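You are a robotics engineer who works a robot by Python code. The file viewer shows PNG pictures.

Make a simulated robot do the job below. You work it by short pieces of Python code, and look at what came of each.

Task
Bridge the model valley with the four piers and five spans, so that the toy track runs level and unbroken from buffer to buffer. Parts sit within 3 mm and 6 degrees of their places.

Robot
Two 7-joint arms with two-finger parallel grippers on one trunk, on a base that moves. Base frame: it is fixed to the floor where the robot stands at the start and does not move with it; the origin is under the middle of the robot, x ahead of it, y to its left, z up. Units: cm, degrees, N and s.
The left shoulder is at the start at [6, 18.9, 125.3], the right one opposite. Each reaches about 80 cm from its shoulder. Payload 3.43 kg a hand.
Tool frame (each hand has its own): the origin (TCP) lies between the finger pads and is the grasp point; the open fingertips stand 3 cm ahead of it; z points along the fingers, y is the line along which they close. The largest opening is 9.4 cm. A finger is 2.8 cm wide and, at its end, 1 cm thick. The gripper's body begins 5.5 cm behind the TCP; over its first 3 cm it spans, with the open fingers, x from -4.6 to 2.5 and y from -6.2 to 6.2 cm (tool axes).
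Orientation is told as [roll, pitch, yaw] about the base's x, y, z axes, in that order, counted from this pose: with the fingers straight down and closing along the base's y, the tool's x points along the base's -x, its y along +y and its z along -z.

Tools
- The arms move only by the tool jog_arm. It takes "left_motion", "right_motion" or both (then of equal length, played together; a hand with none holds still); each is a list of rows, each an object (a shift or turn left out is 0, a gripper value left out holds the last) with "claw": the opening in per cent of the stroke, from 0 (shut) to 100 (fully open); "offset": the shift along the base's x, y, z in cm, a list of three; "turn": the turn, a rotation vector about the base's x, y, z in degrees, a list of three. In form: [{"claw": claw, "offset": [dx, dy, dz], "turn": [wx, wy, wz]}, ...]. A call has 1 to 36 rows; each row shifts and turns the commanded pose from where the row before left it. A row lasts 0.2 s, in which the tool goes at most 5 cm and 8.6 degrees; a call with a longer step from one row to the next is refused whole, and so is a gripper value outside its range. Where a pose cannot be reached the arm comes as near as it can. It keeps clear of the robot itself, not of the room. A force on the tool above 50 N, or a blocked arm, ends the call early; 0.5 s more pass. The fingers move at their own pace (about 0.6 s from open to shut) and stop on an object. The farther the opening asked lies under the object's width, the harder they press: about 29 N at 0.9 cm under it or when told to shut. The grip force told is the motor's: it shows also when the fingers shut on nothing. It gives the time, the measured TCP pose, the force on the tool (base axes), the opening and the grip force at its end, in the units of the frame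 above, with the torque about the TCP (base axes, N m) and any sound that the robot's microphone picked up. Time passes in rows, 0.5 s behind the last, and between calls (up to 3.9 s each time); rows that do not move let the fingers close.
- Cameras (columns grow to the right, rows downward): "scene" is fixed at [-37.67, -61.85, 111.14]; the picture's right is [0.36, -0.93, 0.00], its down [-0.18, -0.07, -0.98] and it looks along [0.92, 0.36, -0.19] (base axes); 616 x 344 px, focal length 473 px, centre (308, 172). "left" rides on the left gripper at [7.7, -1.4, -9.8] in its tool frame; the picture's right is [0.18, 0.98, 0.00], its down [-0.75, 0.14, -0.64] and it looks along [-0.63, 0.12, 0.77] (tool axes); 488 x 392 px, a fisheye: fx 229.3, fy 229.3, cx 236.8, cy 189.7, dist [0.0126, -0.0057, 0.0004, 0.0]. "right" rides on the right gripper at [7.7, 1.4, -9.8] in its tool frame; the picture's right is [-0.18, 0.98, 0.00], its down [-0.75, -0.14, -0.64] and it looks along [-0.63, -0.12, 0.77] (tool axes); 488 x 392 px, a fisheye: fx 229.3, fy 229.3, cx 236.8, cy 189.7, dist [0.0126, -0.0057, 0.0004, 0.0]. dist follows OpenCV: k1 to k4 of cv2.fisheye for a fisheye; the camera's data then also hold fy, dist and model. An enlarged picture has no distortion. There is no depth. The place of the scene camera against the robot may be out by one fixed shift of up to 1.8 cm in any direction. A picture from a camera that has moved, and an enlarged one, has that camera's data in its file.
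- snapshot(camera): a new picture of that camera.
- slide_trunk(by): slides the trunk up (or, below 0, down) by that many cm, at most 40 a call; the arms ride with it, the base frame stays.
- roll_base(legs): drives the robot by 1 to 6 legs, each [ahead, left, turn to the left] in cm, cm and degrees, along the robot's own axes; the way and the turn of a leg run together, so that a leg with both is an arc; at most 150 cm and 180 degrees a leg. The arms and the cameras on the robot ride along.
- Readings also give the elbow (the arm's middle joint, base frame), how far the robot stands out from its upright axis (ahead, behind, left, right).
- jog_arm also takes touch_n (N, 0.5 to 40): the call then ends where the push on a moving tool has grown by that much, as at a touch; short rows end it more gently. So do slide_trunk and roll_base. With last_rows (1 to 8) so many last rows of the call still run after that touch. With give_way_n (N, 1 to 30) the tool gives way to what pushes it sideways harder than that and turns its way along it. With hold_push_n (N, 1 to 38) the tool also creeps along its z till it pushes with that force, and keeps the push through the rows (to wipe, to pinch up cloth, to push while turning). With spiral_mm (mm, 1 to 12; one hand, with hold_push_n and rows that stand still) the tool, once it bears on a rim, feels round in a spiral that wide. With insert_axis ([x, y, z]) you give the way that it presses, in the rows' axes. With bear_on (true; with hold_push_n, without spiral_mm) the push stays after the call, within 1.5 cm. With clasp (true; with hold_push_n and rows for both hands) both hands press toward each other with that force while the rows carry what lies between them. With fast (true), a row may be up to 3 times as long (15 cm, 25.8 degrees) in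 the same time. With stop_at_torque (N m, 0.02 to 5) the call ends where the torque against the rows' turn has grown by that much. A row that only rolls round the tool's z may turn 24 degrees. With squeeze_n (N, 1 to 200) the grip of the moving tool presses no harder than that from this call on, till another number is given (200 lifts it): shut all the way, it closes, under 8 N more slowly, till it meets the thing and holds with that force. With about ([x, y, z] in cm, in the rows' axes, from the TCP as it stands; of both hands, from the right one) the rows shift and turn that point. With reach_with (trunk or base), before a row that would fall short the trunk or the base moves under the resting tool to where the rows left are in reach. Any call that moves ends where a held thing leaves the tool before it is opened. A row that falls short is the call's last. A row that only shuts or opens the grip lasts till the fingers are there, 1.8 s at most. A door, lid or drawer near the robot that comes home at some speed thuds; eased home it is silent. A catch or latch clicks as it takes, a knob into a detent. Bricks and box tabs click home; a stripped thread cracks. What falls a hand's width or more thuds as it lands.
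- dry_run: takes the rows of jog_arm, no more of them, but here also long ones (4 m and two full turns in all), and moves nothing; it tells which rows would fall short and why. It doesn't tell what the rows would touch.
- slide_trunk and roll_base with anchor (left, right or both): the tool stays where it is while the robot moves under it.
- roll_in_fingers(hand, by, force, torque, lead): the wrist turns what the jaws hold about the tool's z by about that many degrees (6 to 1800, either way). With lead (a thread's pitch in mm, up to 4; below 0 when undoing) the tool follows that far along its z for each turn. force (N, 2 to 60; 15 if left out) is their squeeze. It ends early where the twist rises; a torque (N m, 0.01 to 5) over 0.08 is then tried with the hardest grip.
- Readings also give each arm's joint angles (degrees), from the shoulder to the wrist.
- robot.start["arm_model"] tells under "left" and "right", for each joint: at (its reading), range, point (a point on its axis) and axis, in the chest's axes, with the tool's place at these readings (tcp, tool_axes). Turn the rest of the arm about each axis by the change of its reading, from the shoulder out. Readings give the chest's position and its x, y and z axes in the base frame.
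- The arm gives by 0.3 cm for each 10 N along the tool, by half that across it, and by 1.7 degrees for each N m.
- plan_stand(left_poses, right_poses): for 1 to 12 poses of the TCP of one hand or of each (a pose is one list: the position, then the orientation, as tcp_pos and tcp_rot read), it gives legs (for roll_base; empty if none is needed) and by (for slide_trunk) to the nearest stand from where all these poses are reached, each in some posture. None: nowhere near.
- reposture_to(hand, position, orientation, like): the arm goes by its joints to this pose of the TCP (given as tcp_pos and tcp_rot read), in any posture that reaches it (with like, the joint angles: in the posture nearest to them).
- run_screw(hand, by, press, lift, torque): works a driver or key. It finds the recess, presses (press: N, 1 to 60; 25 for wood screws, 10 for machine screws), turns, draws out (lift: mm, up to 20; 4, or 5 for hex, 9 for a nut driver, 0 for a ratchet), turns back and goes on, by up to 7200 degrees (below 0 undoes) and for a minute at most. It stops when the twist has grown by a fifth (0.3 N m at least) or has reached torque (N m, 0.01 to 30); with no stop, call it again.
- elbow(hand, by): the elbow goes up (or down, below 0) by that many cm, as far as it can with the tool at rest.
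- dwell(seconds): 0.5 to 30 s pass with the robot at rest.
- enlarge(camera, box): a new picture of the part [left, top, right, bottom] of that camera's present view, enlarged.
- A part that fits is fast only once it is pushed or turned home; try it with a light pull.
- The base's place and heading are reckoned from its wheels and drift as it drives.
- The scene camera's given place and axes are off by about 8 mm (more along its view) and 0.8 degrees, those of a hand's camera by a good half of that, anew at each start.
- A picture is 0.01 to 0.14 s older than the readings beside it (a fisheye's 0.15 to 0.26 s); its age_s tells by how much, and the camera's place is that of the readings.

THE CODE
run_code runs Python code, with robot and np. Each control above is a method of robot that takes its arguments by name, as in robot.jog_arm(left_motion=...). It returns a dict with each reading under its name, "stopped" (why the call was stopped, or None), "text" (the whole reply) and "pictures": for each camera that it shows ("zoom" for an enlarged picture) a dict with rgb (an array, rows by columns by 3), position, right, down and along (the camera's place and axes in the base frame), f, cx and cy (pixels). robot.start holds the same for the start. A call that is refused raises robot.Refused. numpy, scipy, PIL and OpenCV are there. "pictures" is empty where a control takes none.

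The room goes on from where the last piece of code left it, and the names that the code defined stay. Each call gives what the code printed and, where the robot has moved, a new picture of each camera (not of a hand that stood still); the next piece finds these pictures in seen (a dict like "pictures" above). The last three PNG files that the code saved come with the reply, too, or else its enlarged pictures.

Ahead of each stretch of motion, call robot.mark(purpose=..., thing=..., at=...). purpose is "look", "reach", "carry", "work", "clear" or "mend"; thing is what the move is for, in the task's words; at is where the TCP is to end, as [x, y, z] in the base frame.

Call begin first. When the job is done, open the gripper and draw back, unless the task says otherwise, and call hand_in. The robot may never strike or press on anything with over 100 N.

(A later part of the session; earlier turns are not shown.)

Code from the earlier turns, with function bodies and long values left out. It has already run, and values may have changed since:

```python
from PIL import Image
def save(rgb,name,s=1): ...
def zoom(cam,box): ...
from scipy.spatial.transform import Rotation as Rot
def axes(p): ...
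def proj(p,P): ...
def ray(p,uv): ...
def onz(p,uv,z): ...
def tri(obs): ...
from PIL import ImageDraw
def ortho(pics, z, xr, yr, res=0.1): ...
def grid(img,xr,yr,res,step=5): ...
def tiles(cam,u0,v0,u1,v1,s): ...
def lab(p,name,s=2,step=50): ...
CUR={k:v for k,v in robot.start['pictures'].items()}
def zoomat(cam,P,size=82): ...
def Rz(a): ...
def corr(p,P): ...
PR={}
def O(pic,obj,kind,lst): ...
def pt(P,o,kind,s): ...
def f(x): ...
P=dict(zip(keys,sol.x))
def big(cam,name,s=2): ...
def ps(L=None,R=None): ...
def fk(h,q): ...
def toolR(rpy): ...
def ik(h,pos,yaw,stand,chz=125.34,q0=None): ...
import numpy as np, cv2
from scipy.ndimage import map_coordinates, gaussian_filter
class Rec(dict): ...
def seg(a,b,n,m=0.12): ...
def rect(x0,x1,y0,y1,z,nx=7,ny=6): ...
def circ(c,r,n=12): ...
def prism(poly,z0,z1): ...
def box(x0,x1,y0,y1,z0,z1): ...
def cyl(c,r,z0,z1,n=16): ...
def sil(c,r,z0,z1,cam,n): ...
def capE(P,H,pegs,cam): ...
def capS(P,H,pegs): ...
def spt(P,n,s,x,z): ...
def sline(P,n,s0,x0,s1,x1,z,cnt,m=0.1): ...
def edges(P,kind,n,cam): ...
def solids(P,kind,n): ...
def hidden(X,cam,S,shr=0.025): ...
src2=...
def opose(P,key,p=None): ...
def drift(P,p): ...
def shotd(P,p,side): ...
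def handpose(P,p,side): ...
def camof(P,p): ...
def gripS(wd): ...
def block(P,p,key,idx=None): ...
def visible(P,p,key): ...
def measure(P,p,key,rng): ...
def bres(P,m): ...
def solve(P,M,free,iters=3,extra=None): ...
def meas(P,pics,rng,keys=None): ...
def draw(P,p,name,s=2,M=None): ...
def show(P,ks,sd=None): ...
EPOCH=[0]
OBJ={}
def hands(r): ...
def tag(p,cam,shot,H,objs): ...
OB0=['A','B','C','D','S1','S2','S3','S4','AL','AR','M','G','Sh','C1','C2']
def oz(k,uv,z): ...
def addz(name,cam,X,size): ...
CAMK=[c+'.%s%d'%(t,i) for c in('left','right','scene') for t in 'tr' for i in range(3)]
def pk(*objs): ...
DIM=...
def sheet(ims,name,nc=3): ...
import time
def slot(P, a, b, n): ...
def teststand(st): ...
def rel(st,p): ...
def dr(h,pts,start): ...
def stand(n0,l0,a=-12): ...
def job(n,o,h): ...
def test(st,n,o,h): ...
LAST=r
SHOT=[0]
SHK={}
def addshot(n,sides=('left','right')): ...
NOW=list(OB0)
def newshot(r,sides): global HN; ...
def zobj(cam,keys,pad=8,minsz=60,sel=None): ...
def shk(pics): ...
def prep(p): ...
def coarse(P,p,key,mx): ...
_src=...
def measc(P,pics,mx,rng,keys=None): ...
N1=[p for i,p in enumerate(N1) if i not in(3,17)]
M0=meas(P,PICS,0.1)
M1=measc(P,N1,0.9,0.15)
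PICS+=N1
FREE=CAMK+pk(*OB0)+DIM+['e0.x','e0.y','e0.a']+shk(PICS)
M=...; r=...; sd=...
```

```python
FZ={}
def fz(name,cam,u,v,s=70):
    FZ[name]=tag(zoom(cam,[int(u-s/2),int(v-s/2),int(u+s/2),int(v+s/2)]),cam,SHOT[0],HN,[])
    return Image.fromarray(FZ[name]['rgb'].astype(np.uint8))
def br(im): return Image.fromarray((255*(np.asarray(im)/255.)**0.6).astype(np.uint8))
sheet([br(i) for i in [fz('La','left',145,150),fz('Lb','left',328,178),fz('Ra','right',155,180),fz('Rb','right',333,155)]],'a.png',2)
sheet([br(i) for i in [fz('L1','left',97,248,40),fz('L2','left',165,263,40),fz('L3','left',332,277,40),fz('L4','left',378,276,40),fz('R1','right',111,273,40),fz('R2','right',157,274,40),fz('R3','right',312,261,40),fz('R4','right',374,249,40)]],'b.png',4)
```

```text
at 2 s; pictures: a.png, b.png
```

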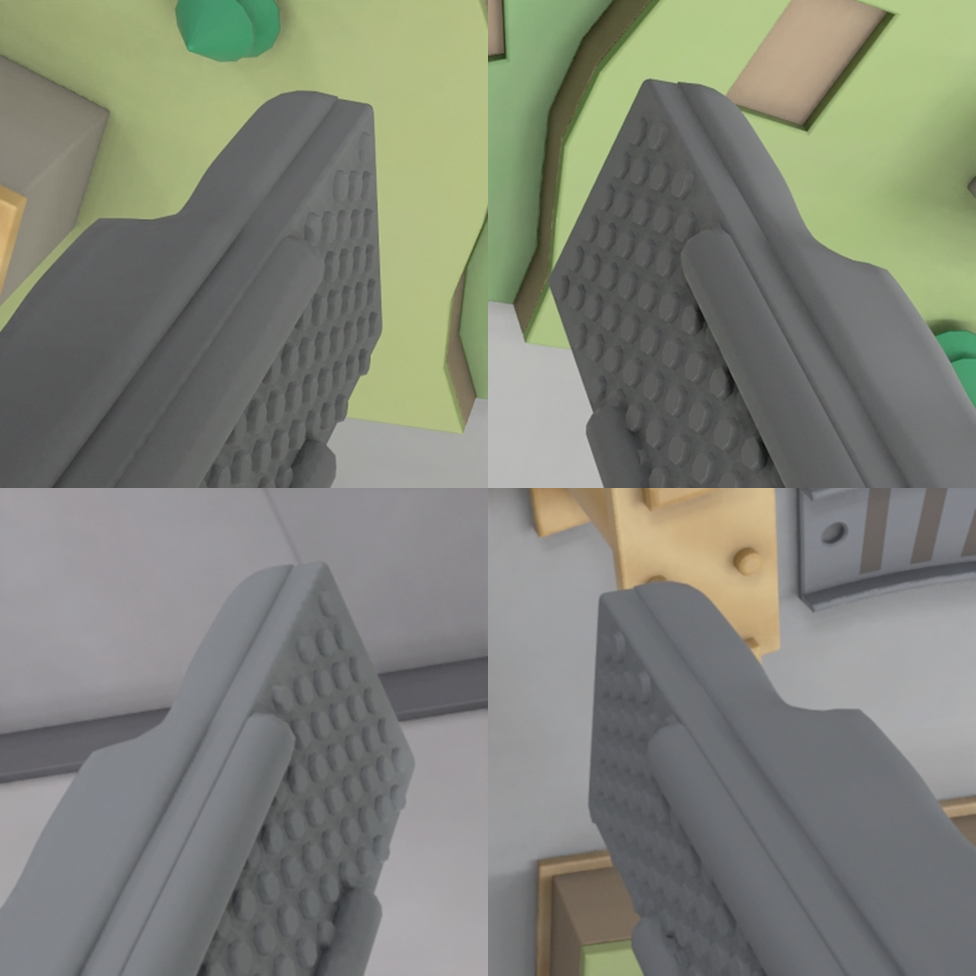

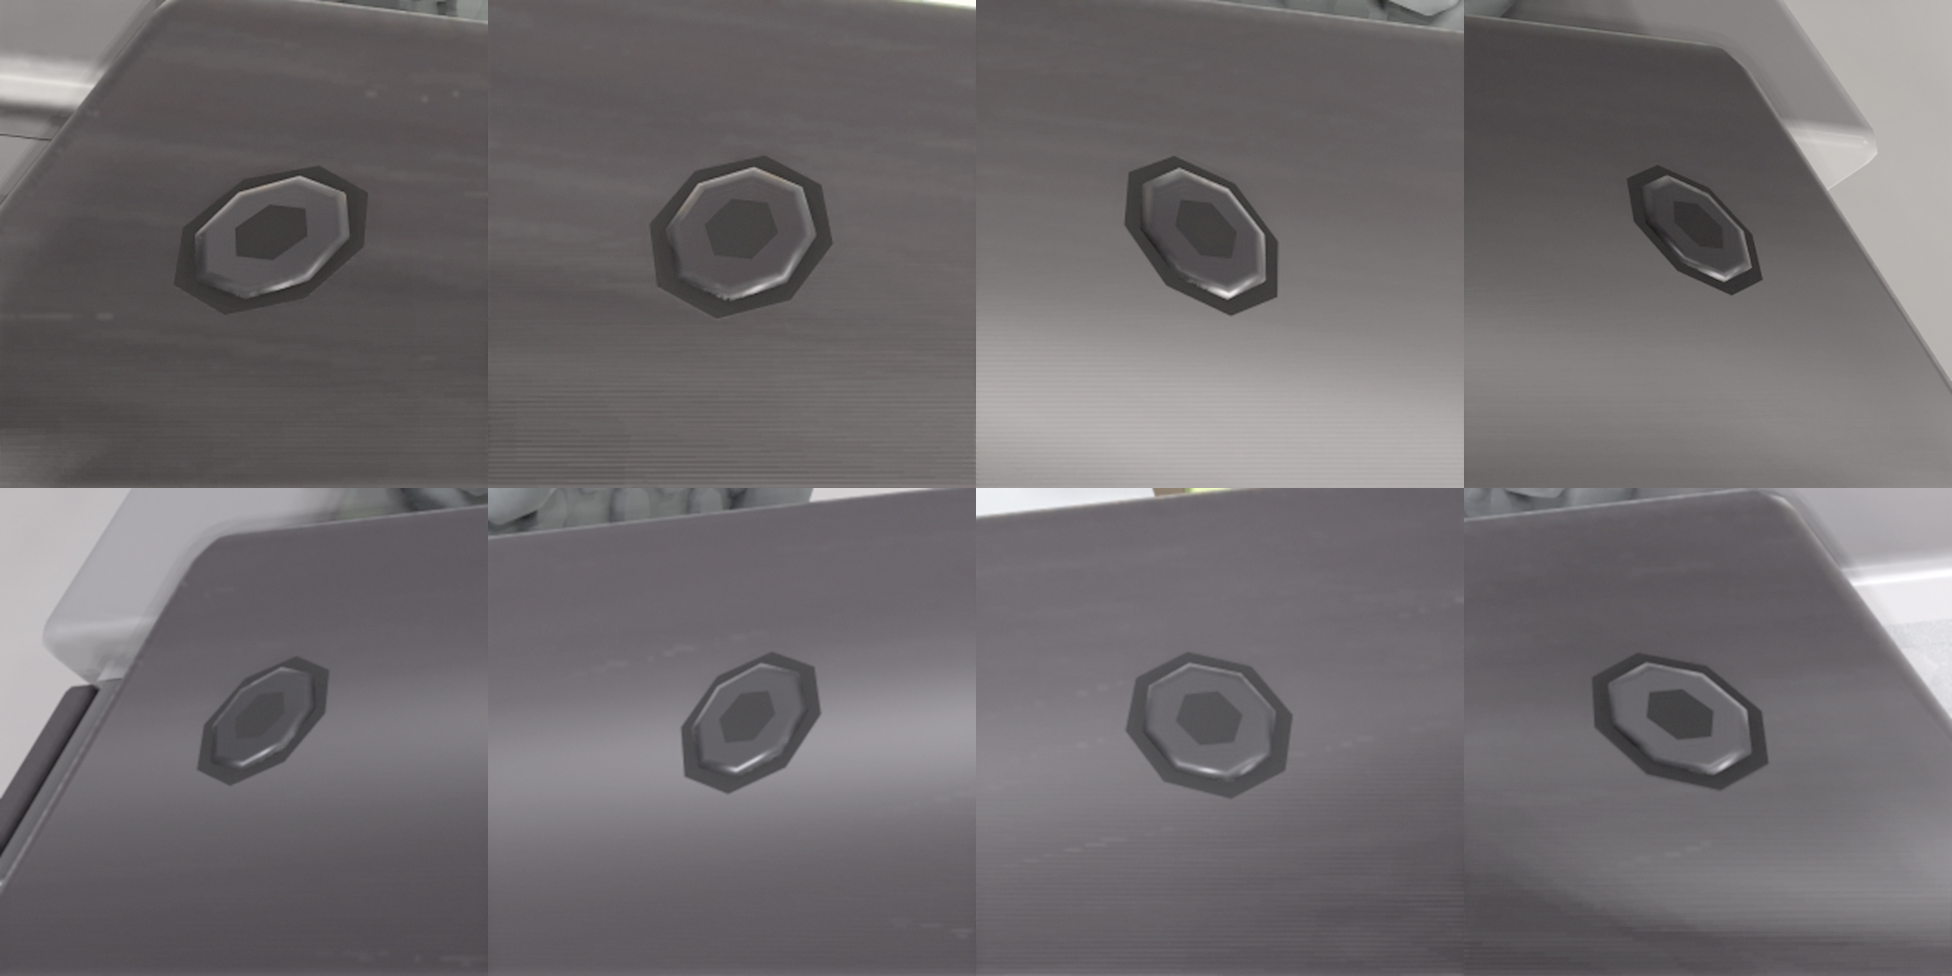

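```python
GO=[('L1',(271.5,232),'s2',-1),('L2',(253,228.5),'s1',-1),('L3',(230,228.5),'s1',1),('L4',(234,225),'s2',1),('R1',(260,226),'s2',-1),('R2',(259,227.5),'s1',-1),('R3',(233,230),'s1',1),('R4',(216,226),'s2',1),
('La',(374,105),'n',-1),('La',(382,335),'f',-1),('Lb',(156,79),'n',1),('Lb',(62,286),'f',1),('Ra',(325,74),'n',-1),('Ra',(415,277),'f',-1),('Rb',(111,106),'n',1),('Rb',(100,317),'f',1)]
P.update({'g.sx':2.4,'g.s1':2.7,'g.s2':4.8,'g.sz':-6.,'g.fx':1.3,'g.fy':4.72,'g.fz':3.0})
PR.update({'g.fy':(4.72,.06),'g.fz':(2.98,.06),'g.fx':(1.3,.2),'g.sx':(2.5,.3)})
def gres(P):
    out=[]
    for name,uv,kind,s in GO:
        p=FZ[name]; c=corr(p,P); pos,rpy,_=p['hands'][p['cam']]
        X={'s1':lambda:(P['g.sx'],s*P['g.s1'],P['g.sz']),'s2':lambda:(P['g.sx'],s*P['g.s2'],P['g.sz']),'n':lambda:(P['g.fx'],s*P['g.fy'],P['g.fz']),'f':lambda:(-P['g.fx'],s*P['g.fy'],P['g.fz'])}[kind]()
        out.append((proj(c,pos+toolR(rpy)@X)-uv)/(4 if kind!='f' else 8))
    return np.concatenate(out)
GK=['g.sx','g.s1','g.s2','g.sz','g.fx','g.fy','g.fz']
Q=dict(P); sd=solve(Q,[],GK+CAMK[:12],8,[gres]); show(Q,GK+CAMK[:12],sd); print(gres(Q).reshape(-1,2).T)
for k in GK: P[k]=Q[k]
FREE=CAMK+GK+pk(*OB0)+DIM+['e0.x','e0.y','e0.a']+shk(PICS)
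sd=solve(P,M,FREE,4,[gres]); show(P,CAMK+GK+pk('A','B','S2','C')+DIM,sd); print(gres(P).reshape(-1,2).T)
```

```text
g.sx=2.38(0.11) g.s1=2.22(0.05) g.s2=4.05(0.09) g.sz=-6.50(0.12) g.fx=1.39(0.03) g.fy=4.82(0.05) g.fz=2.95(0.06) left.t0=0.09(0.05) left.t1=0.10(0.07) left.t2=0.86(0.14) left.r0=0.06(0.26) left.r1=-0.34(0.20) left.r2=-0.24(0.12) right.t0=-0.25(0.05) right.t1=-0.08(0.08) right.t2=-0.00(0.14) right.r0=-0.08(0.26) right.r1=-0.10(0.20) right.r2=-0.17(0.13)
[[-0.17  0.28  0.16 -0.26  0.11 -0.18 -0.01  0.08  0.02  0.02 -0.05 -0.48  0.27  0.26 -0.39 -0.14]
 [ 0.11  0.05 -0.01 -0.19  0.17  0.08 -0.1  -0.12  0.11 -0.15  0.14 -0.33 -0.14 -0.15 -0.06  0.54]]
left.t0=0.15(0.02) left.t1=0.08(0.05) left.t2=0.86(0.14) left.r0=-0.04(0.05) left.r1=-0.66(0.06) left.r2=-0.18(0.06) right.t0=-0.27(0.02) right.t1=-0.08(0.05) right.t2=0.01(0.14) right.r0=-0.05(0.05) right.r1=-0.10(0.06) right.r2=-0.17(0.06) scene.t0=-0.49(0.11) scene.t1=0.33(0.13) scene.t2=-0.73(0.11) scene.r0=-0.04(0.02) scene.r1=-0.50(0.07) scene.r2=-0.45(0.02) g.sx=2.47(0.09) g.s1=2.19(0.04) g.s2=3.98(0.07) g.sz=-6.54(0.11) g.fx=1.39(0.03) g.fy=4.82(0.05) g.fz=2.95(0.06) A.x=53.58(0.11) A.y=11.88(0.09) A.a=58.43(0.14) B.x=40.13(0.09) B.y=-25.72(0.05) B.a=61.44(0.14) S2.x=68.58(0.11) S2.y=-15.45(0.07) S2.a=9.79(0.24) C.x=34.49(0.09) C.y=-57.25(0.04) C.a=-3.25(0.16) T=76.04(0.16) top=89.53(0.15) cl=3.00(0.01) cw=1.89(0.00) ct=0.74(0.01) bl=2.70(0.01) bw=2.00(0.00) bt=0.80(0.01) sl=2.75(0.01) sw=2.06(0.00) sd=0.59(0.01) ri=2.31(0.01) rw=1.19(0.01) rh=0.58(0.01) pd=1.11(0.01) pr=0.28(0.00) cr=1.33(0.00) al=6.69(0.02) tl=2.89(0.01) tw=1.63(0.02) ag=0.07(0.02) w=2.19(0.00) wt=0.26(0.00) wh=1.34(0.01) dt=0.45(0.01) he=1.05(0.01) hr=0.36(0.00) zw=0.35(0.00) zl=1.71(0.01) A.h=9.77(0.02) B.h=12.60(0.02) C.h=11.19(0.02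) D.h=8.38(0.01) M.L=11.48(0.02) M.p=1.68(0.01) G.L=17.99(0.03) G.p=1.89(0.00) Sh.L=8.42(0.02) Sh.p=1.88(0.02) C1.L=16.48(0.03) C1.p=1.95(0.00) C2.L=13.52(0.02) C2.p=1.77(0.00) C1.k=-4.75(0.04) C2.k=3.76(0.05)
[[ 0.44 -0.08 -0.44 -0.05 -0.28 -0.41 -0.06  0.27  0.35  0.31  0.35 -0.21  0.62  0.42  0.05  0.05]
 [-0.1  -0.16  0.03  0.    0.29  0.18 -0.03 -0.08  0.29 -0.15 -0.25 -0.5  -0.05 -0.09  0.02  0.59]]
at 2 s; pictures: none, as the robot has not moved
```

```python
def Rm(rpy): return Rot.from_euler('xyz',rpy,degrees=True)
def mkrows(p0,R0,wps,v=4.0,w=7.5,sm=3,claw=None):
    # wps: (pos, Rotation); polyline timed by speed limits, then smoothed
    pts=[np.array(p0,float)]+[np.array(p,float) for p,_ in wps]; Rs=[R0]+[R for _,R in wps]
    rv=[np.zeros(3)]
    for a,b in zip(Rs[:-1],Rs[1:]): rv.append(rv[-1]+(b*a.inv()).as_rotvec(degrees=True))
    X=np.hstack([pts,rv]); vs=np.broadcast_to(v,len(wps))
    T=np.concatenate([[0],np.cumsum([max(np.linalg.norm(d[:3])/vv,np.linalg.norm(d[3:])/w,1e-3) for d,vv in zip(np.diff(X,axis=0),vs)])])
    n=max(int(np.ceil(T[-1])),1); t=np.linspace(0,T[-1],n+1)
    D=np.diff(np.stack([np.interp(t,T,X[:,i]) for i in range(6)],1),axis=0)
    if sm>1:
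        k=np.ones(sm)/sm if sm!=3 else np.array([.27,.46,.27]); D=np.stack([np.convolve(D[:,i],k) for i in range(6)],1)
    # make the summed turn land exactly on the last orientation
    R=R0
    for d in D: R=Rot.from_rotvec(d[3:],degrees=True)*R
    e=(Rs[-1]*R.inv()).as_rotvec(degrees=True); D[-1,3:]+=e
    rows=[dict(offset=[float(x) for x in d[:3]],turn=[float(x) for x in d[3:]]) for d in D]
    if claw is not None:
        for i,c in claw: rows[i]['claw']=c
    return rows
def W(x,y,z,a): return (np.array([x,y,z],float),Rm([0,0,a]))
def cur(h): return np.array(LAST[h+'_tcp_pos']),Rm(LAST[h+'_tcp_rot'])
def brief(r,hs):
    print('stopped:',r['stopped'],'t',r['t'])
    for h in hs: print(h,r[h+'_tcp_pos'],r[h+'_tcp_rot'],'F',r[h+'_force'],'Tq',r[h+'_torque'],'w',r[h+'_gripper_width'],'ff',r[h+'_finger_force'],'q',r[h+'_joint angles'])
    for l in r['text'].split('\n'):
        if not any(l.startswith(s) for s in('t:','left_','right_','trunk','robot x','stands','chest')): print('  >',l)
def jog(h,rows,check=True,**kw):
    global LAST
    if check:
        t=robot.dry_run(**{h+'_motion':rows})['text']
        if not t.startswith('every'): print('NOT RUN:',t); raise RuntimeError('dry run')
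    LAST=robot.jog_arm(**{h+'_motion':rows},**kw); brief(LAST,[h]); return LAST
def go(h,wps,v=4.0,w=7.5,sm=3,claw=None,**kw):
    p,R=cur(h); return jog(h,mkrows(p,R,wps,v,w,sm,claw),**kw)
def gp(n): return np.array([P[n+'.x'],P[n+'.y'],P['T']+P[n+'.h']+0.3,P[n+'.a']])
g=gp('B'); print(g)
robot.mark(purpose='reach',thing='tallest pier',at=[float(x) for x in g[:3]])
go('left',[W(g[0],g[1],g[2]+8,g[3]),W(g[0],g[1],g[2]+5,g[3])],claw=[(2,66)])
```

```text
[ 40.13 -25.72  88.94  61.44]
stopped: None t 6.0
left [39.92, -25.65, 94.01] [-0.3, -0.1, 61.7] F [-0.1, -0.7, 0.6] Tq [-0.01, 0.01, -0.02] w 6.2 ff 0.0 q [-57.1, 40.0, 24.5, 110.2, -2.2, 5.1, 133.3]
  > left joints allow a turn about the tool's z of: [40.0, -40.0]
at 6 s; pictures: scene, left
```

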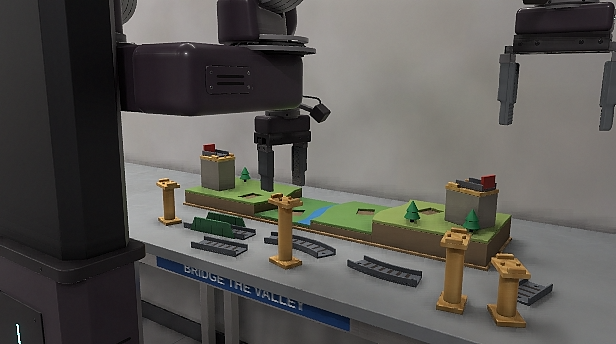

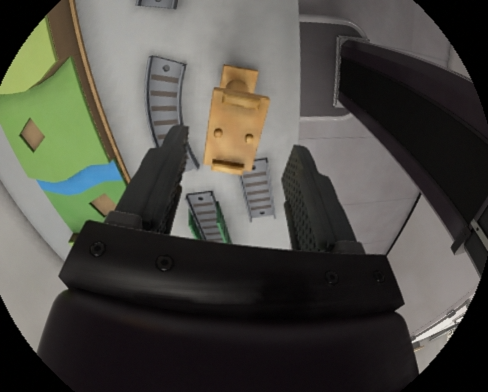

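```python
def addpics(side,groups,mx=0.6,extra_free=(),name='a.png',full=True):
    global M,sd,FREE
    N=[p for p in [zobj(side,g) if isinstance(g,list) else g for g in groups] if p]
    Mn=measc(P,N,mx,0.15); PICS.extend(N)
    FREE=list(dict.fromkeys(FREE+shk(N)+list(extra_free)))
    loc=shk(N)+list(extra_free)
    sd=solve(P,M+Mn,FREE,2,[gres])
    for rng in (0.12,0.08):
        Mn=meas(P,N,rng); sd=solve(P,M+Mn,FREE,1,[gres])
    M=M+Mn
    r=np.concatenate([bres(P,m) for m in Mn]); print('new pts',len(r),'med',np.median(np.abs(r)).round(2))
    if name: sheet([draw(P,p,None,1) for p in N],name,3)
    return N
t0=time.time()
newshot(LAST,('left',))
N=addpics('left',[['B'],['M'],['C1'],['G'],['S3']])
show(P,CAMK[:12]+pk('B','M','S2','S3')+['T','top']+shk(N),sd); print(time.time()-t0)
```

```text
new pts 699 med 0.46
left.t0=0.16(0.02) left.t1=0.08(0.05) left.t2=0.82(0.09) left.r0=-0.06(0.04) left.r1=-0.68(0.06) left.r2=-0.17(0.06) right.t0=-0.28(0.02) right.t1=-0.08(0.05) right.t2=-0.02(0.09) right.r0=-0.06(0.05) right.r1=-0.09(0.06) right.r2=-0.18(0.06) B.x=40.09(0.05) B.y=-25.71(0.04) B.a=61.44(0.12) M.x=41.85(0.05) M.y=-9.70(0.05) M.a=-6.19(0.08) S2.x=68.54(0.07) S2.y=-15.43(0.06) S2.a=9.83(0.24) S3.x=71.58(0.07) S3.y=-33.21(0.05) S3.a=9.73(0.21) T=76.05(0.11) top=89.54(0.11) h2l.r0=0.04(0.05) h2l.r1=-0.03(0.04) h2l.r2=-0.08(0.05) h2l.t0=0.03(0.04) h2l.t1=0.00(0.04) h2l.t2=0.04(0.03)
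33.90625524520874
at 6 s; pictures: a.png
```

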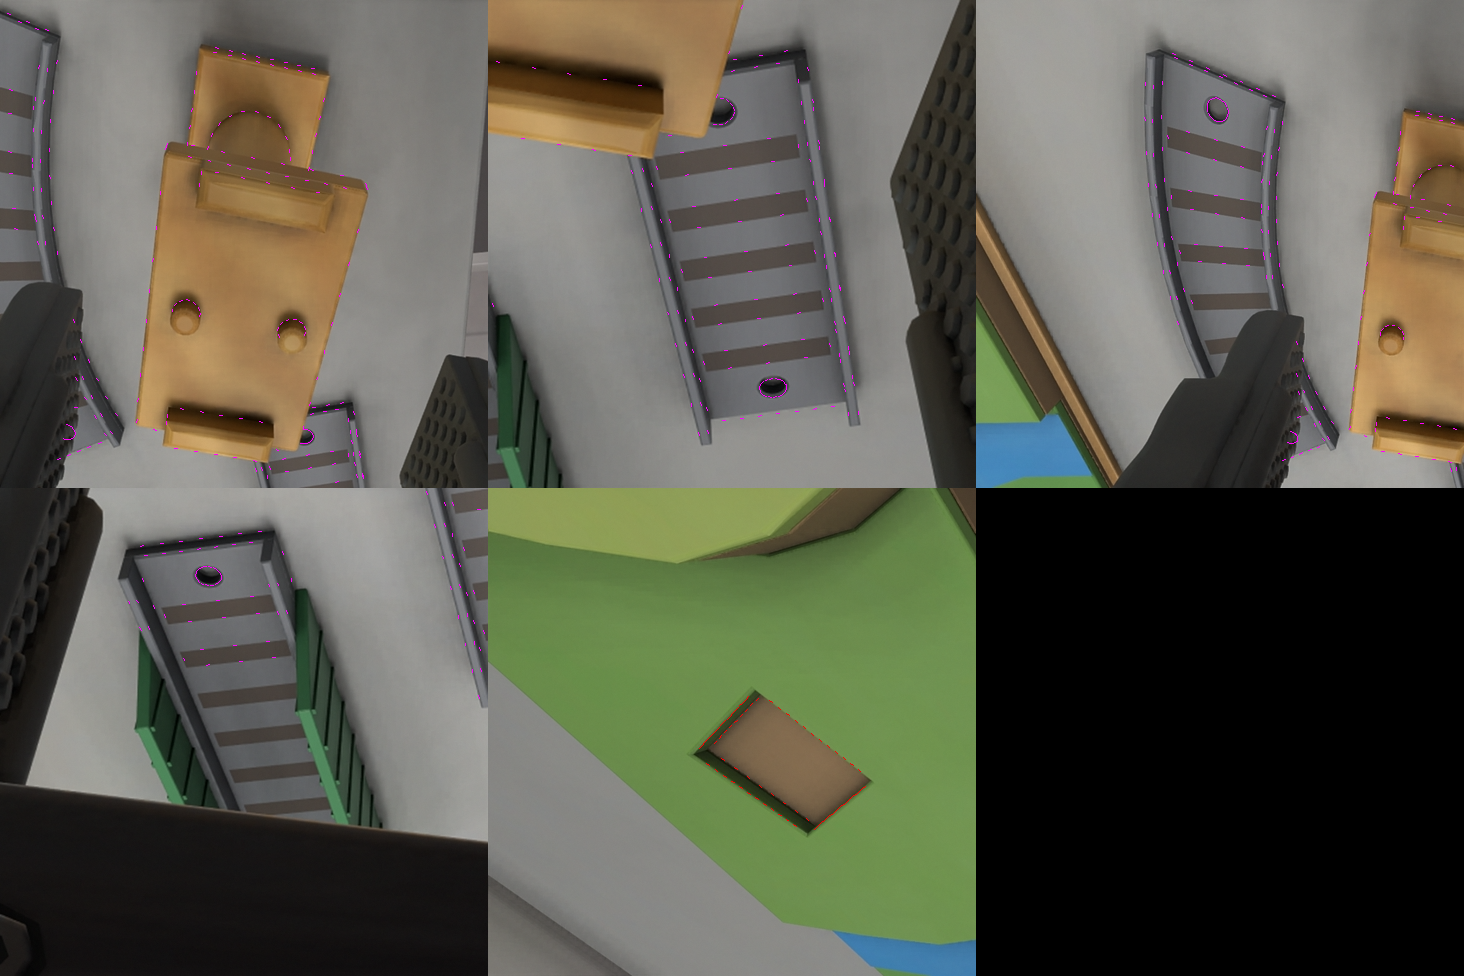

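```python
g=gp('B')
go('left',[W(*g)],v=2.0)
p,R=cur('left'); e=g[:3]-p; print('err',e)
if np.linalg.norm(e[:2])<0.15:
    jog('left',[dict(claw=0)],check=False,squeeze_n=22)
```

```text
stopped: None t 7.4
left [40.1, -25.71, 88.99] [0.3, 0.0, 61.1] F [0.1, 0.6, -0.2] Tq [0.02, 0.03, 0.0] w 6.2 ff 0.0 q [-56.6, 47.6, 28.3, 102.4, 6.2, 1.6, 123.9]
  > left joints allow a turn about the tool's z of: [360.0, -200.0]
err [-0.01 -0.   -0.05]
stopped: None t 8.8
left [40.1, -25.75, 89.13] [0.0, 0.1, 61.1] F [1.1, -0.4, 5.1] Tq [-0.02, -0.15, -0.01] w 3.72 ff 19.6 q [-56.7, 48.7, 26.0, 104.1, 2.7, 1.0, 127.5]
  > left joints allow a turn about the tool's z of: [360.0, -200.0]
at 9 s; pictures: scene, left
```

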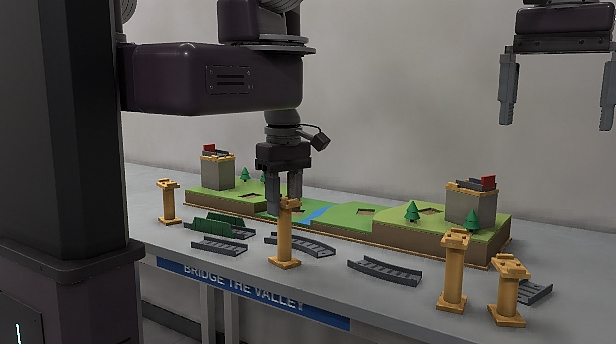

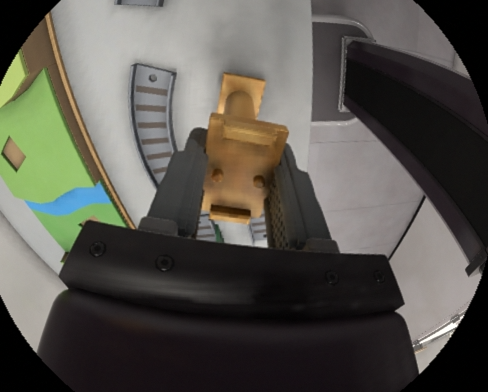

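```python
def hold(n,h):
    k=n+'@h'; OBJ[k]=dict(kind=OBJ[n]['kind'],n=n,mode='hand:'+h)
    R,t=opose(P,n); p,Rh=cur(h); Rh=Rh.as_matrix(); tl=Rh.T@(t-p); Rl=Rh.T@R
    a=np.degrees(np.arctan2(Rl[1,0],Rl[0,0])); 
    for kk,v in zip('xyzauv',[*tl,a,0,0]): P[k+'.'+kk]=float(v); PR[k+'.'+kk]=(float(v),0.3 if kk in 'xyz' else 1.5)
    NOW[NOW.index(n)]=k; show(P,pk(k))
hold('B','left')
def seat(s): return np.array([P[s+'.x'],P[s+'.y'],P['top']+0.3,P[s+'.a']])
t=seat('S2'); g=gp('B'); print(t)
robot.mark(purpose='carry',thing='tallest pier to the valley-floor socket',at=[float(x) for x in t[:3]])
go('left',[W(g[0],g[1],95,g[3]),W(t[0],t[1],95,t[3]),W(t[0],t[1],t[2]+2.5,t[3])],v=[2.5,3.5,2])
```

```text
B@h.x=0.05 B@h.y=0.03 B@h.z=-13.08 B@h.a=0.34 B@h.u=0.00 B@h.v=0.00
[ 68.54 -15.43  89.84   9.83]
stopped: None t 12.2
left [68.73, -15.51, 92.24] [0.3, 0.1, 10.2] F [0.1, -0.4, -1.4] Tq [0.0, 0.04, -0.04] w 3.72 ff 19.5 q [-14.0, 57.6, 13.8, 82.3, -0.1, 26.5, 36.6]
  > left joints allow a turn about the tool's z of: [210.0, -130.0]
at 12 s; pictures: scene, left
```

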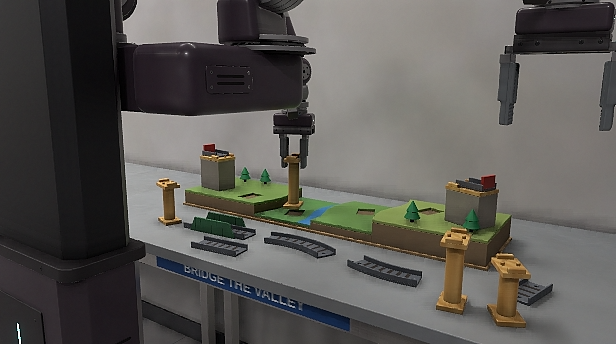

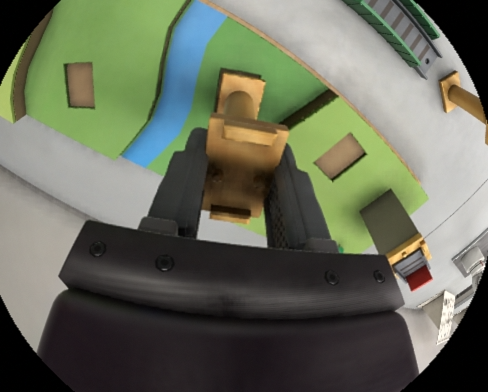

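```python
newshot(LAST,('left',))
def low(zmax): return lambda X: X[:,2]<zmax
zs=[zobj('left',['B@h','S2'],sel=low(82)),zobj('left',['B@h']),zobj('scene',['B@h','S2'],pad=3,minsz=57),zobj('left',['S3']),zobj('left',['S1']),zobj('left',['AL'])]
N=addpics('left',zs,0.4,pk('B@h'))
def relerr(k,target,p):
    R,t=opose(P,k,p); Rt,tt=target
    return tt-t,Rot.from_matrix(Rt@R.T).as_rotvec(degrees=True)
show(P,pk('B@h','S2')+shk(N),sd)
R,t=opose(P,'S2'); print(relerr('B@h',(R,t-[0,0,P['sd']]),CUR['left']))
draw(P,N[0],'b.png',2)
```

```text
new pts 748 med 0.36
B@h.x=-0.14(0.04) B@h.y=0.37(0.02) B@h.z=-13.06(0.09) B@h.a=-0.15(0.23) B@h.u=0.13(0.08) B@h.v=0.12(0.07) S2.x=68.55(0.05) S2.y=-15.44(0.05) S2.a=9.77(0.19) h3l.r0=-0.03(0.04) h3l.r1=-0.00(0.06) h3l.r2=0.02(0.04) h3l.t0=-0.01(0.04) h3l.t1=0.01(0.04) h3l.t2=0.01(0.03)
(array([ 0.07, -0.34, -2.26]), array([-0.35, -0.28, -0.31]))
at 12 s; pictures: a.png, b.png
```

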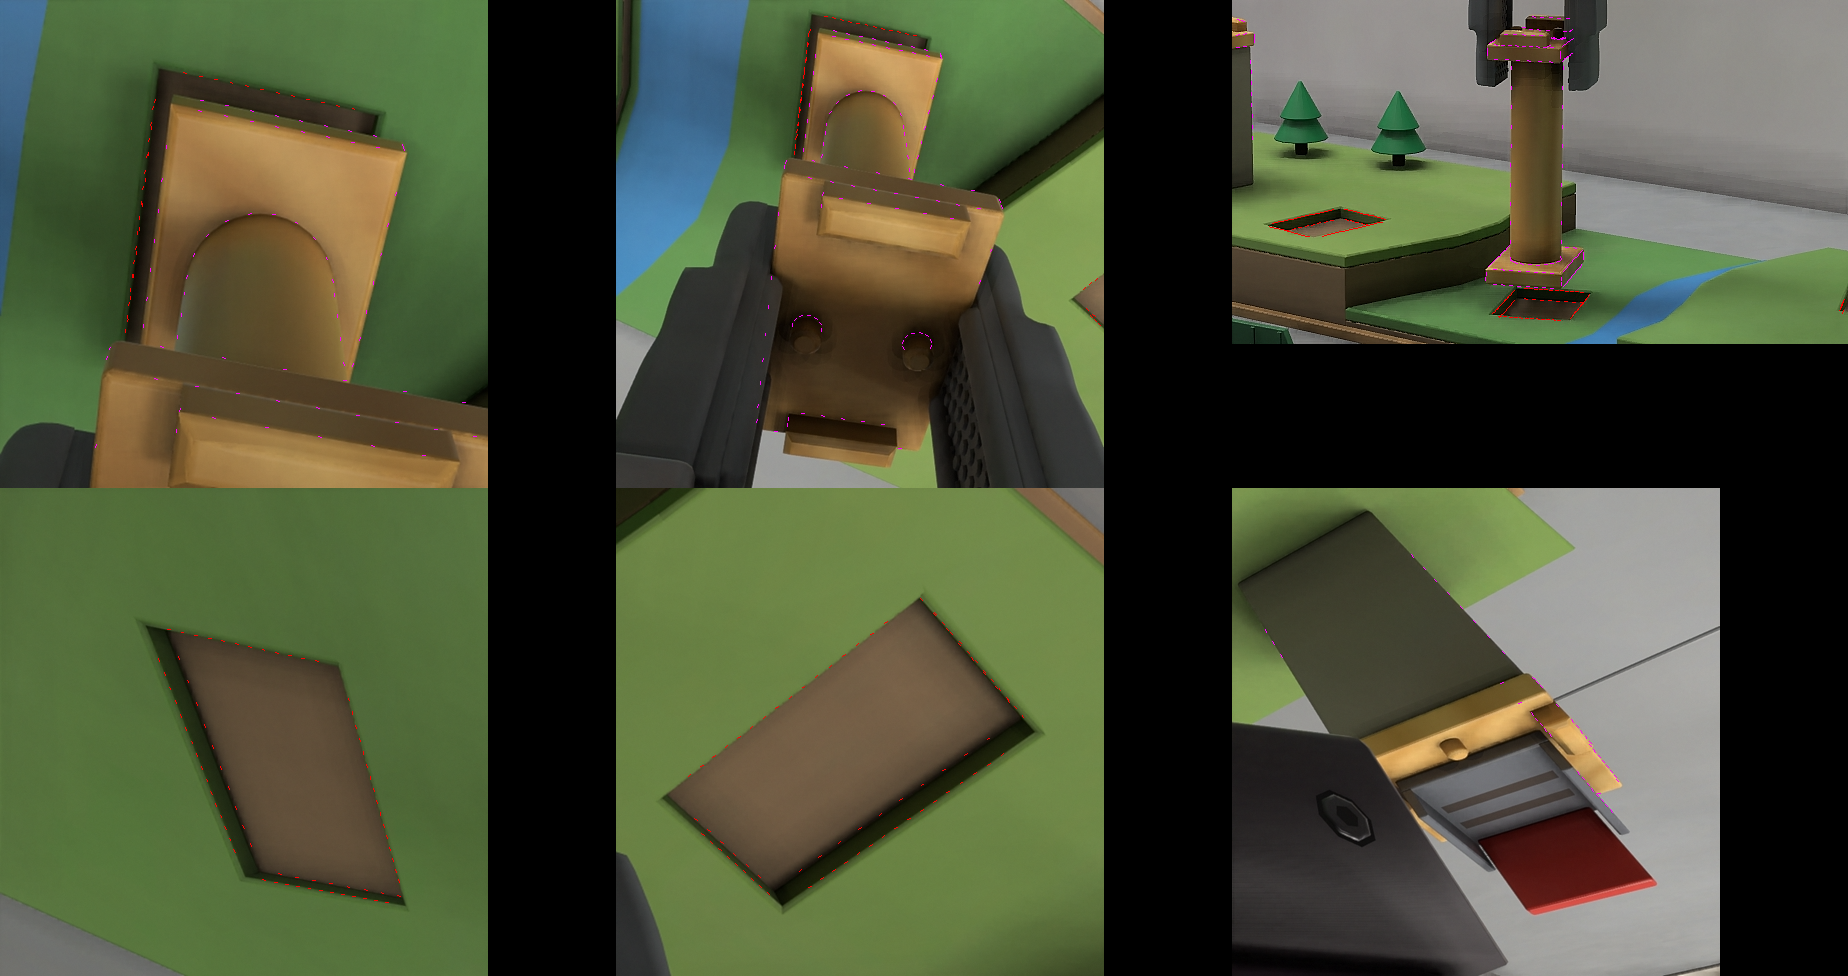

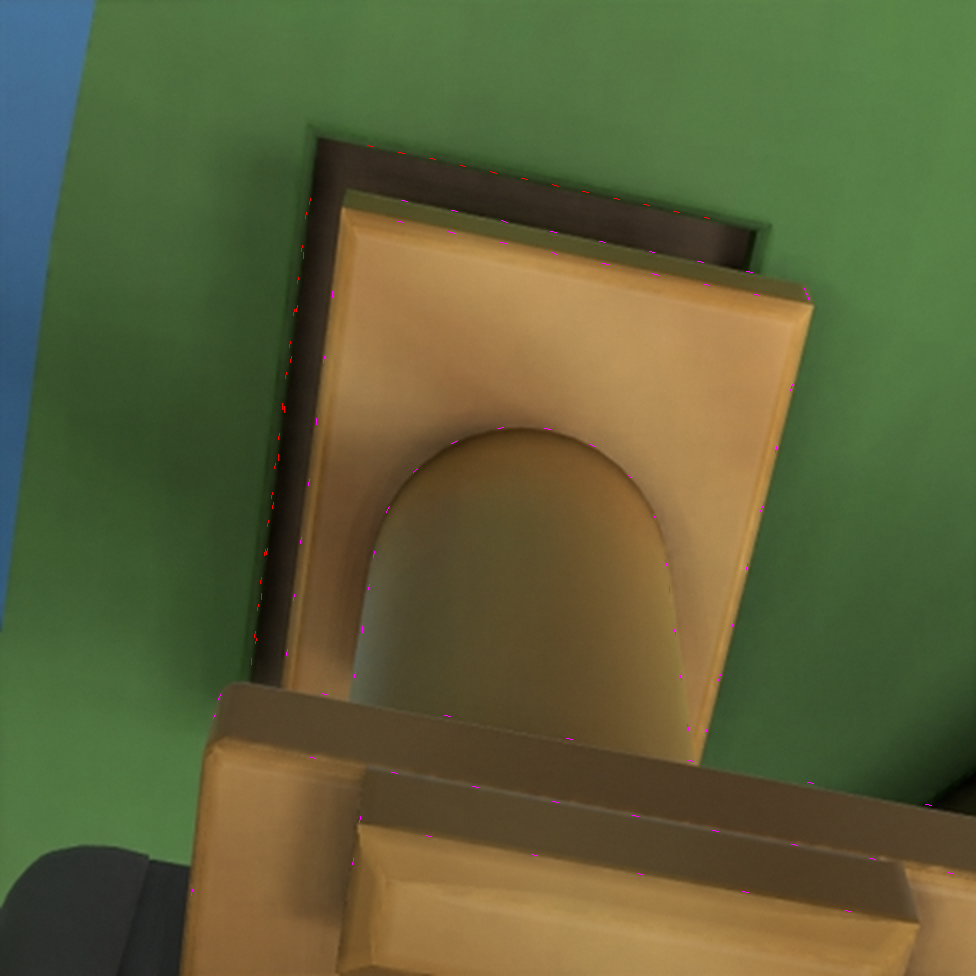

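```python
def tool_y(p,uv,x=1.39):
    c=corr(p,P); pos,rpy,_=p['hands'][p['cam']]; R=toolR(rpy); o=R.T@(c['position']-pos); d=R.T@ray(c,uv); t=(x-o[0])/d[0]; return o+t*d
pB=[p for p in PICS if p['shot']==2][0]
def fingerdraw(p,name):
    im=br(Image.fromarray(p['rgb'].astype(np.uint8))).resize((976,976)); d=ImageDraw.Draw(im); c=corr(p,P); pos,rpy,w=p['hands'][p['cam']]
    for s in(-1,1):
        y=s*(w/2+0.115); X=np.array([[1.39,y,0],[1.39,y,2.95],[-1.39,y,2.95],[-1.39,y,0]]); uv=proj(c,pos+X@toolR(rpy).T)*2
        d.line([tuple(u) for u in uv],fill=(255,0,0))
    im.save(name)
fingerdraw(pB,'a.png'); fingerdraw(N[1],'b.png')
```

```text
at 12 s; pictures: a.png, b.png
```

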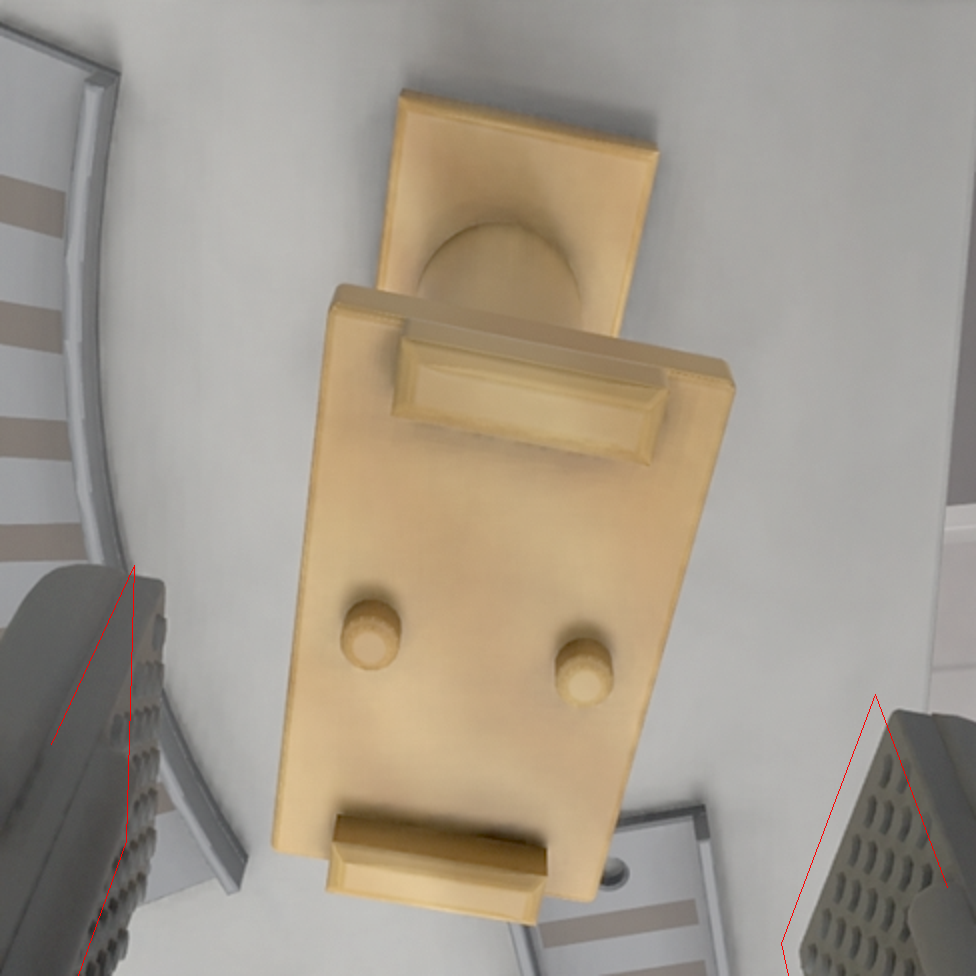

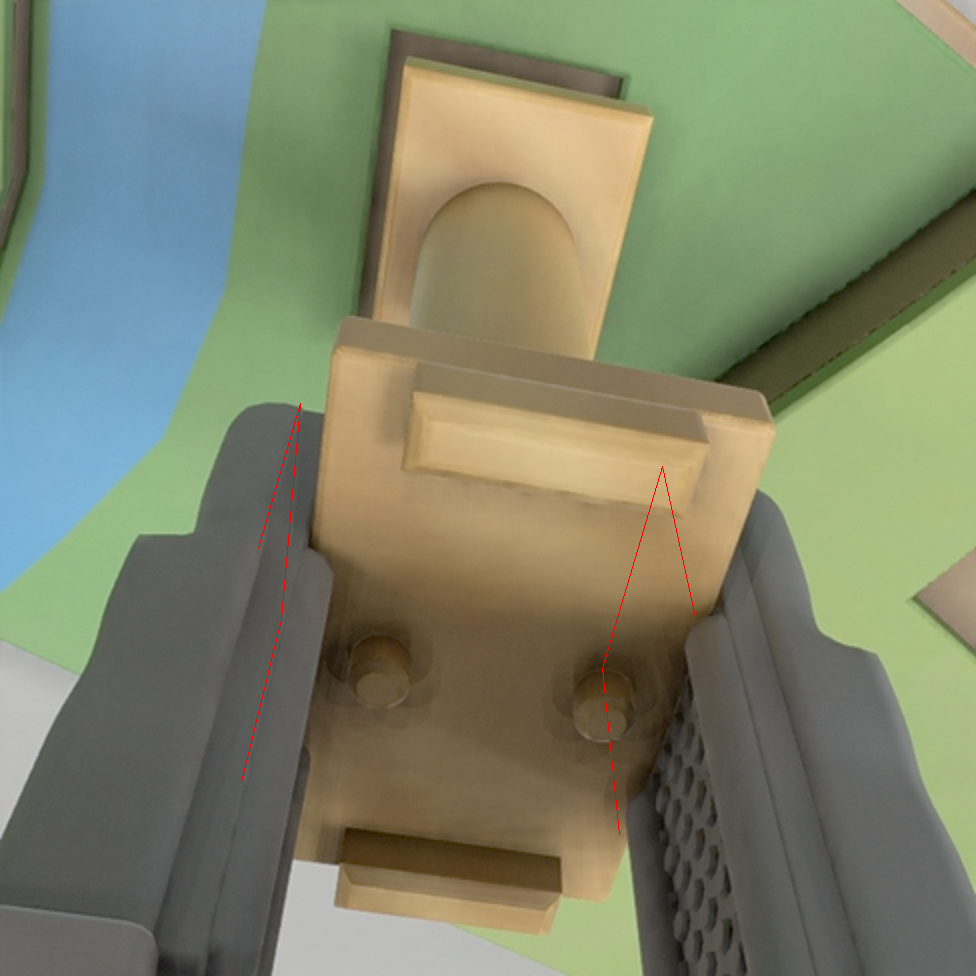

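```python
def tcp_for(k,h,Rt,tt,p):
    # TCP pose (in readings' terms) that puts the held thing at (Rt,tt)
    R,t=opose(P,k,p); pos,rpy,_=p['hands'][h]; Rh,th=handpose(P,p,h)
    dR=Rt@R.T; pn=tt+dR@(th-t)
    return pos+(pn-th),Rot.from_matrix(dR)*Rm(rpy)
def sockpose(s,dz=0):
    R,t=opose(P,s); return R,t+[0,0,dz-P['sd']]
go('left',[tcp_for('B@h','left',*sockpose('S2',1.05),CUR['left'])],v=0.7,sm=2)
def quick(h,zs,free,mx=0.3):
    N=[p for p in zs if p]; fr=list(free)+shk(N)
    Mo=[m for m in M if m['key'] in {k.rsplit('.',1)[0] for k in free}]
    Mn=measc(P,N,mx,0.12); sd=solve(P,Mn+Mo,fr,2)
    for rng in(0.1,0.08): Mn=meas(P,N,rng); sd=solve(P,Mn+Mo,fr,1)
    r=np.concatenate([bres(P,m) for m in Mn]); print('pts',len(r),'med',np.median(np.abs(r)).round(2)); return N,sd
newshot(LAST,('left',))
N,s_=quick('left',[zobj('left',['B@h','S2'],sel=low(82)),zobj('left',['B@h']),zobj('scene',['B@h','S2'],pad=3,minsz=57)],pk('B@h'))
show(P,pk('B@h')+shk(N),s_); print(relerr('B@h',sockpose('S2'),CUR['left']))
sheet([draw(P,p,None,1) for p in N],'a.png',3)
```

```text
stopped: None t 13.3
left [68.65, -15.62, 90.92] [-0.1, -0.4, 9.6] F [0.4, -0.4, -0.9] Tq [-0.01, 0.02, 0.01] w 3.72 ff 19.6 q [-14.2, 59.4, 14.2, 81.1, -0.3, 24.9, 36.5]
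  > left joints allow a turn about the tool's z of: [210.0, -130.0]
pts 472 med 0.61
B@h.x=-0.13(0.01) B@h.y=0.36(0.01) B@h.z=-13.05(0.01) B@h.a=-0.07(0.18) B@h.u=0.11(0.05) B@h.v=0.16(0.05) h4l.r0=0.06(0.06) h4l.r1=-0.00(0.06) h4l.r2=-0.03(0.06) h4l.t0=0.04(0.02) h4l.t1=-0.07(0.01) h4l.t2=0.05(0.01)
(array([-0.05, -0.1 , -0.97]), array([-0.11,  0.24,  0.26]))
at 13 s; pictures: scene, left, a.png
```

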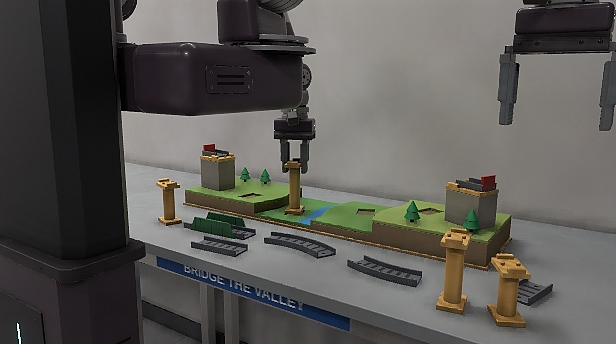

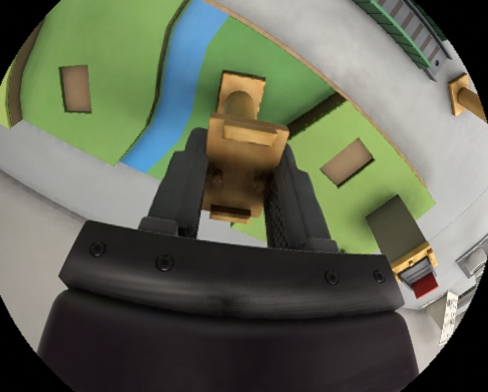

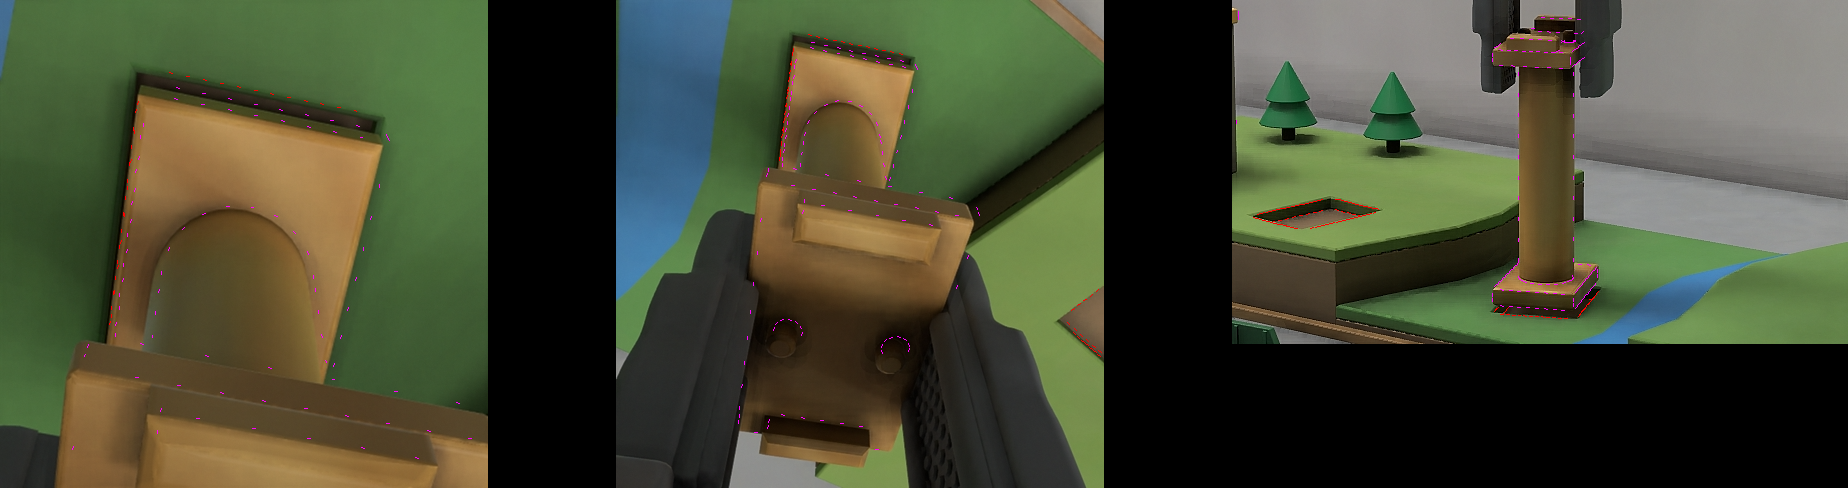

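```python
def mount(p):
    pos,rpy,_=p['hands'][p['cam']]; R=toolR(rpy); return R.T@(p['position']-pos),axes(p)@R
np.set_printoptions(precision=3)
seen_={}
for p in PICS+N+[FZ['La'],FZ['Ra']]:
    if p['cam']!='scene': seen_.setdefault((p['shot'],p['cam']),[]).append(p)
for k,v in seen_.items():
    for p in (v[0],v[-1]): m=mount(p); print(k,m[0],m[1].ravel(),p['age_s'])
r=robot.snapshot(camera='left'); print(r.keys()); print(r['text'])
print(seen['left']['position'],CUR['left']['position'],LAST['pictures']['left']['position'] if 'left' in LAST['pictures'] else None)
```

```text
(0, 'left') [ 7.75  -1.243 -9.932] [ 0.185  0.983 -0.    -0.754  0.142 -0.642 -0.631  0.119  0.767] 0.245
(0, 'left') [ 7.75  -1.243 -9.932] [ 0.185  0.983 -0.    -0.754  0.142 -0.642 -0.631  0.119  0.767] 0.245
(0, 'right') [ 7.823  1.517 -9.811] [-0.184  0.983  0.001 -0.754 -0.14  -0.641 -0.63  -0.118  0.767] 0.171
(0, 'right') [ 7.823  1.517 -9.811] [-0.184  0.983  0.001 -0.754 -0.14  -0.641 -0.63  -0.118  0.767] 0.171
(1, 'left') [ 7.892 -1.547 -9.922] [ 0.184  0.983  0.002 -0.753  0.142 -0.642 -0.632  0.116  0.767] 0.222
(1, 'left') [ 7.892 -1.547 -9.922] [ 0.184  0.983  0.002 -0.753  0.142 -0.642 -0.632  0.116  0.767] 0.222
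(1, 'right') [ 7.656  1.436 -9.712] [-0.183  0.983  0.002 -0.754 -0.139 -0.642 -0.631 -0.119  0.767] 0.181
(1, 'right') [ 7.656  1.436 -9.712] [-0.183  0.983  0.002 -0.754 -0.139 -0.642 -0.631 -0.119  0.767] 0.181
(2, 'left') [ 7.703 -1.323 -9.807] [ 0.184  0.983 -0.    -0.754  0.141 -0.641 -0.63   0.118  0.767] 0.238
(2, 'left') [ 7.703 -1.323 -9.807] [ 0.184  0.983 -0.    -0.754  0.141 -0.641 -0.63   0.118  0.767] 0.238
(3, 'left') [ 7.78  -1.193 -9.923] [ 0.182  0.983 -0.    -0.755  0.14  -0.641 -0.63   0.117  0.768] 0.237
(3, 'left') [ 7.78  -1.193 -9.923] [ 0.182  0.983 -0.    -0.755  0.14  -0.641 -0.63   0.117  0.768] 0.237
(4, 'left') [ 7.678 -1.324 -9.862] [ 0.186  0.983  0.    -0.754  0.143 -0.641 -0.63   0.119  0.768] 0.234
(4, 'left') [ 7.678 -1.324 -9.862] [ 0.186  0.983  0.    -0.754  0.143 -0.641 -0.63   0.119  0.768] 0.234
dict_keys(['stopped', 'text', 'taken', 'pictures'])
taken
[ 61.23 -18.2  100.73] [ 61.23 -18.2  100.73] None
at 13 s; pictures: none, as the robot has not moved
```

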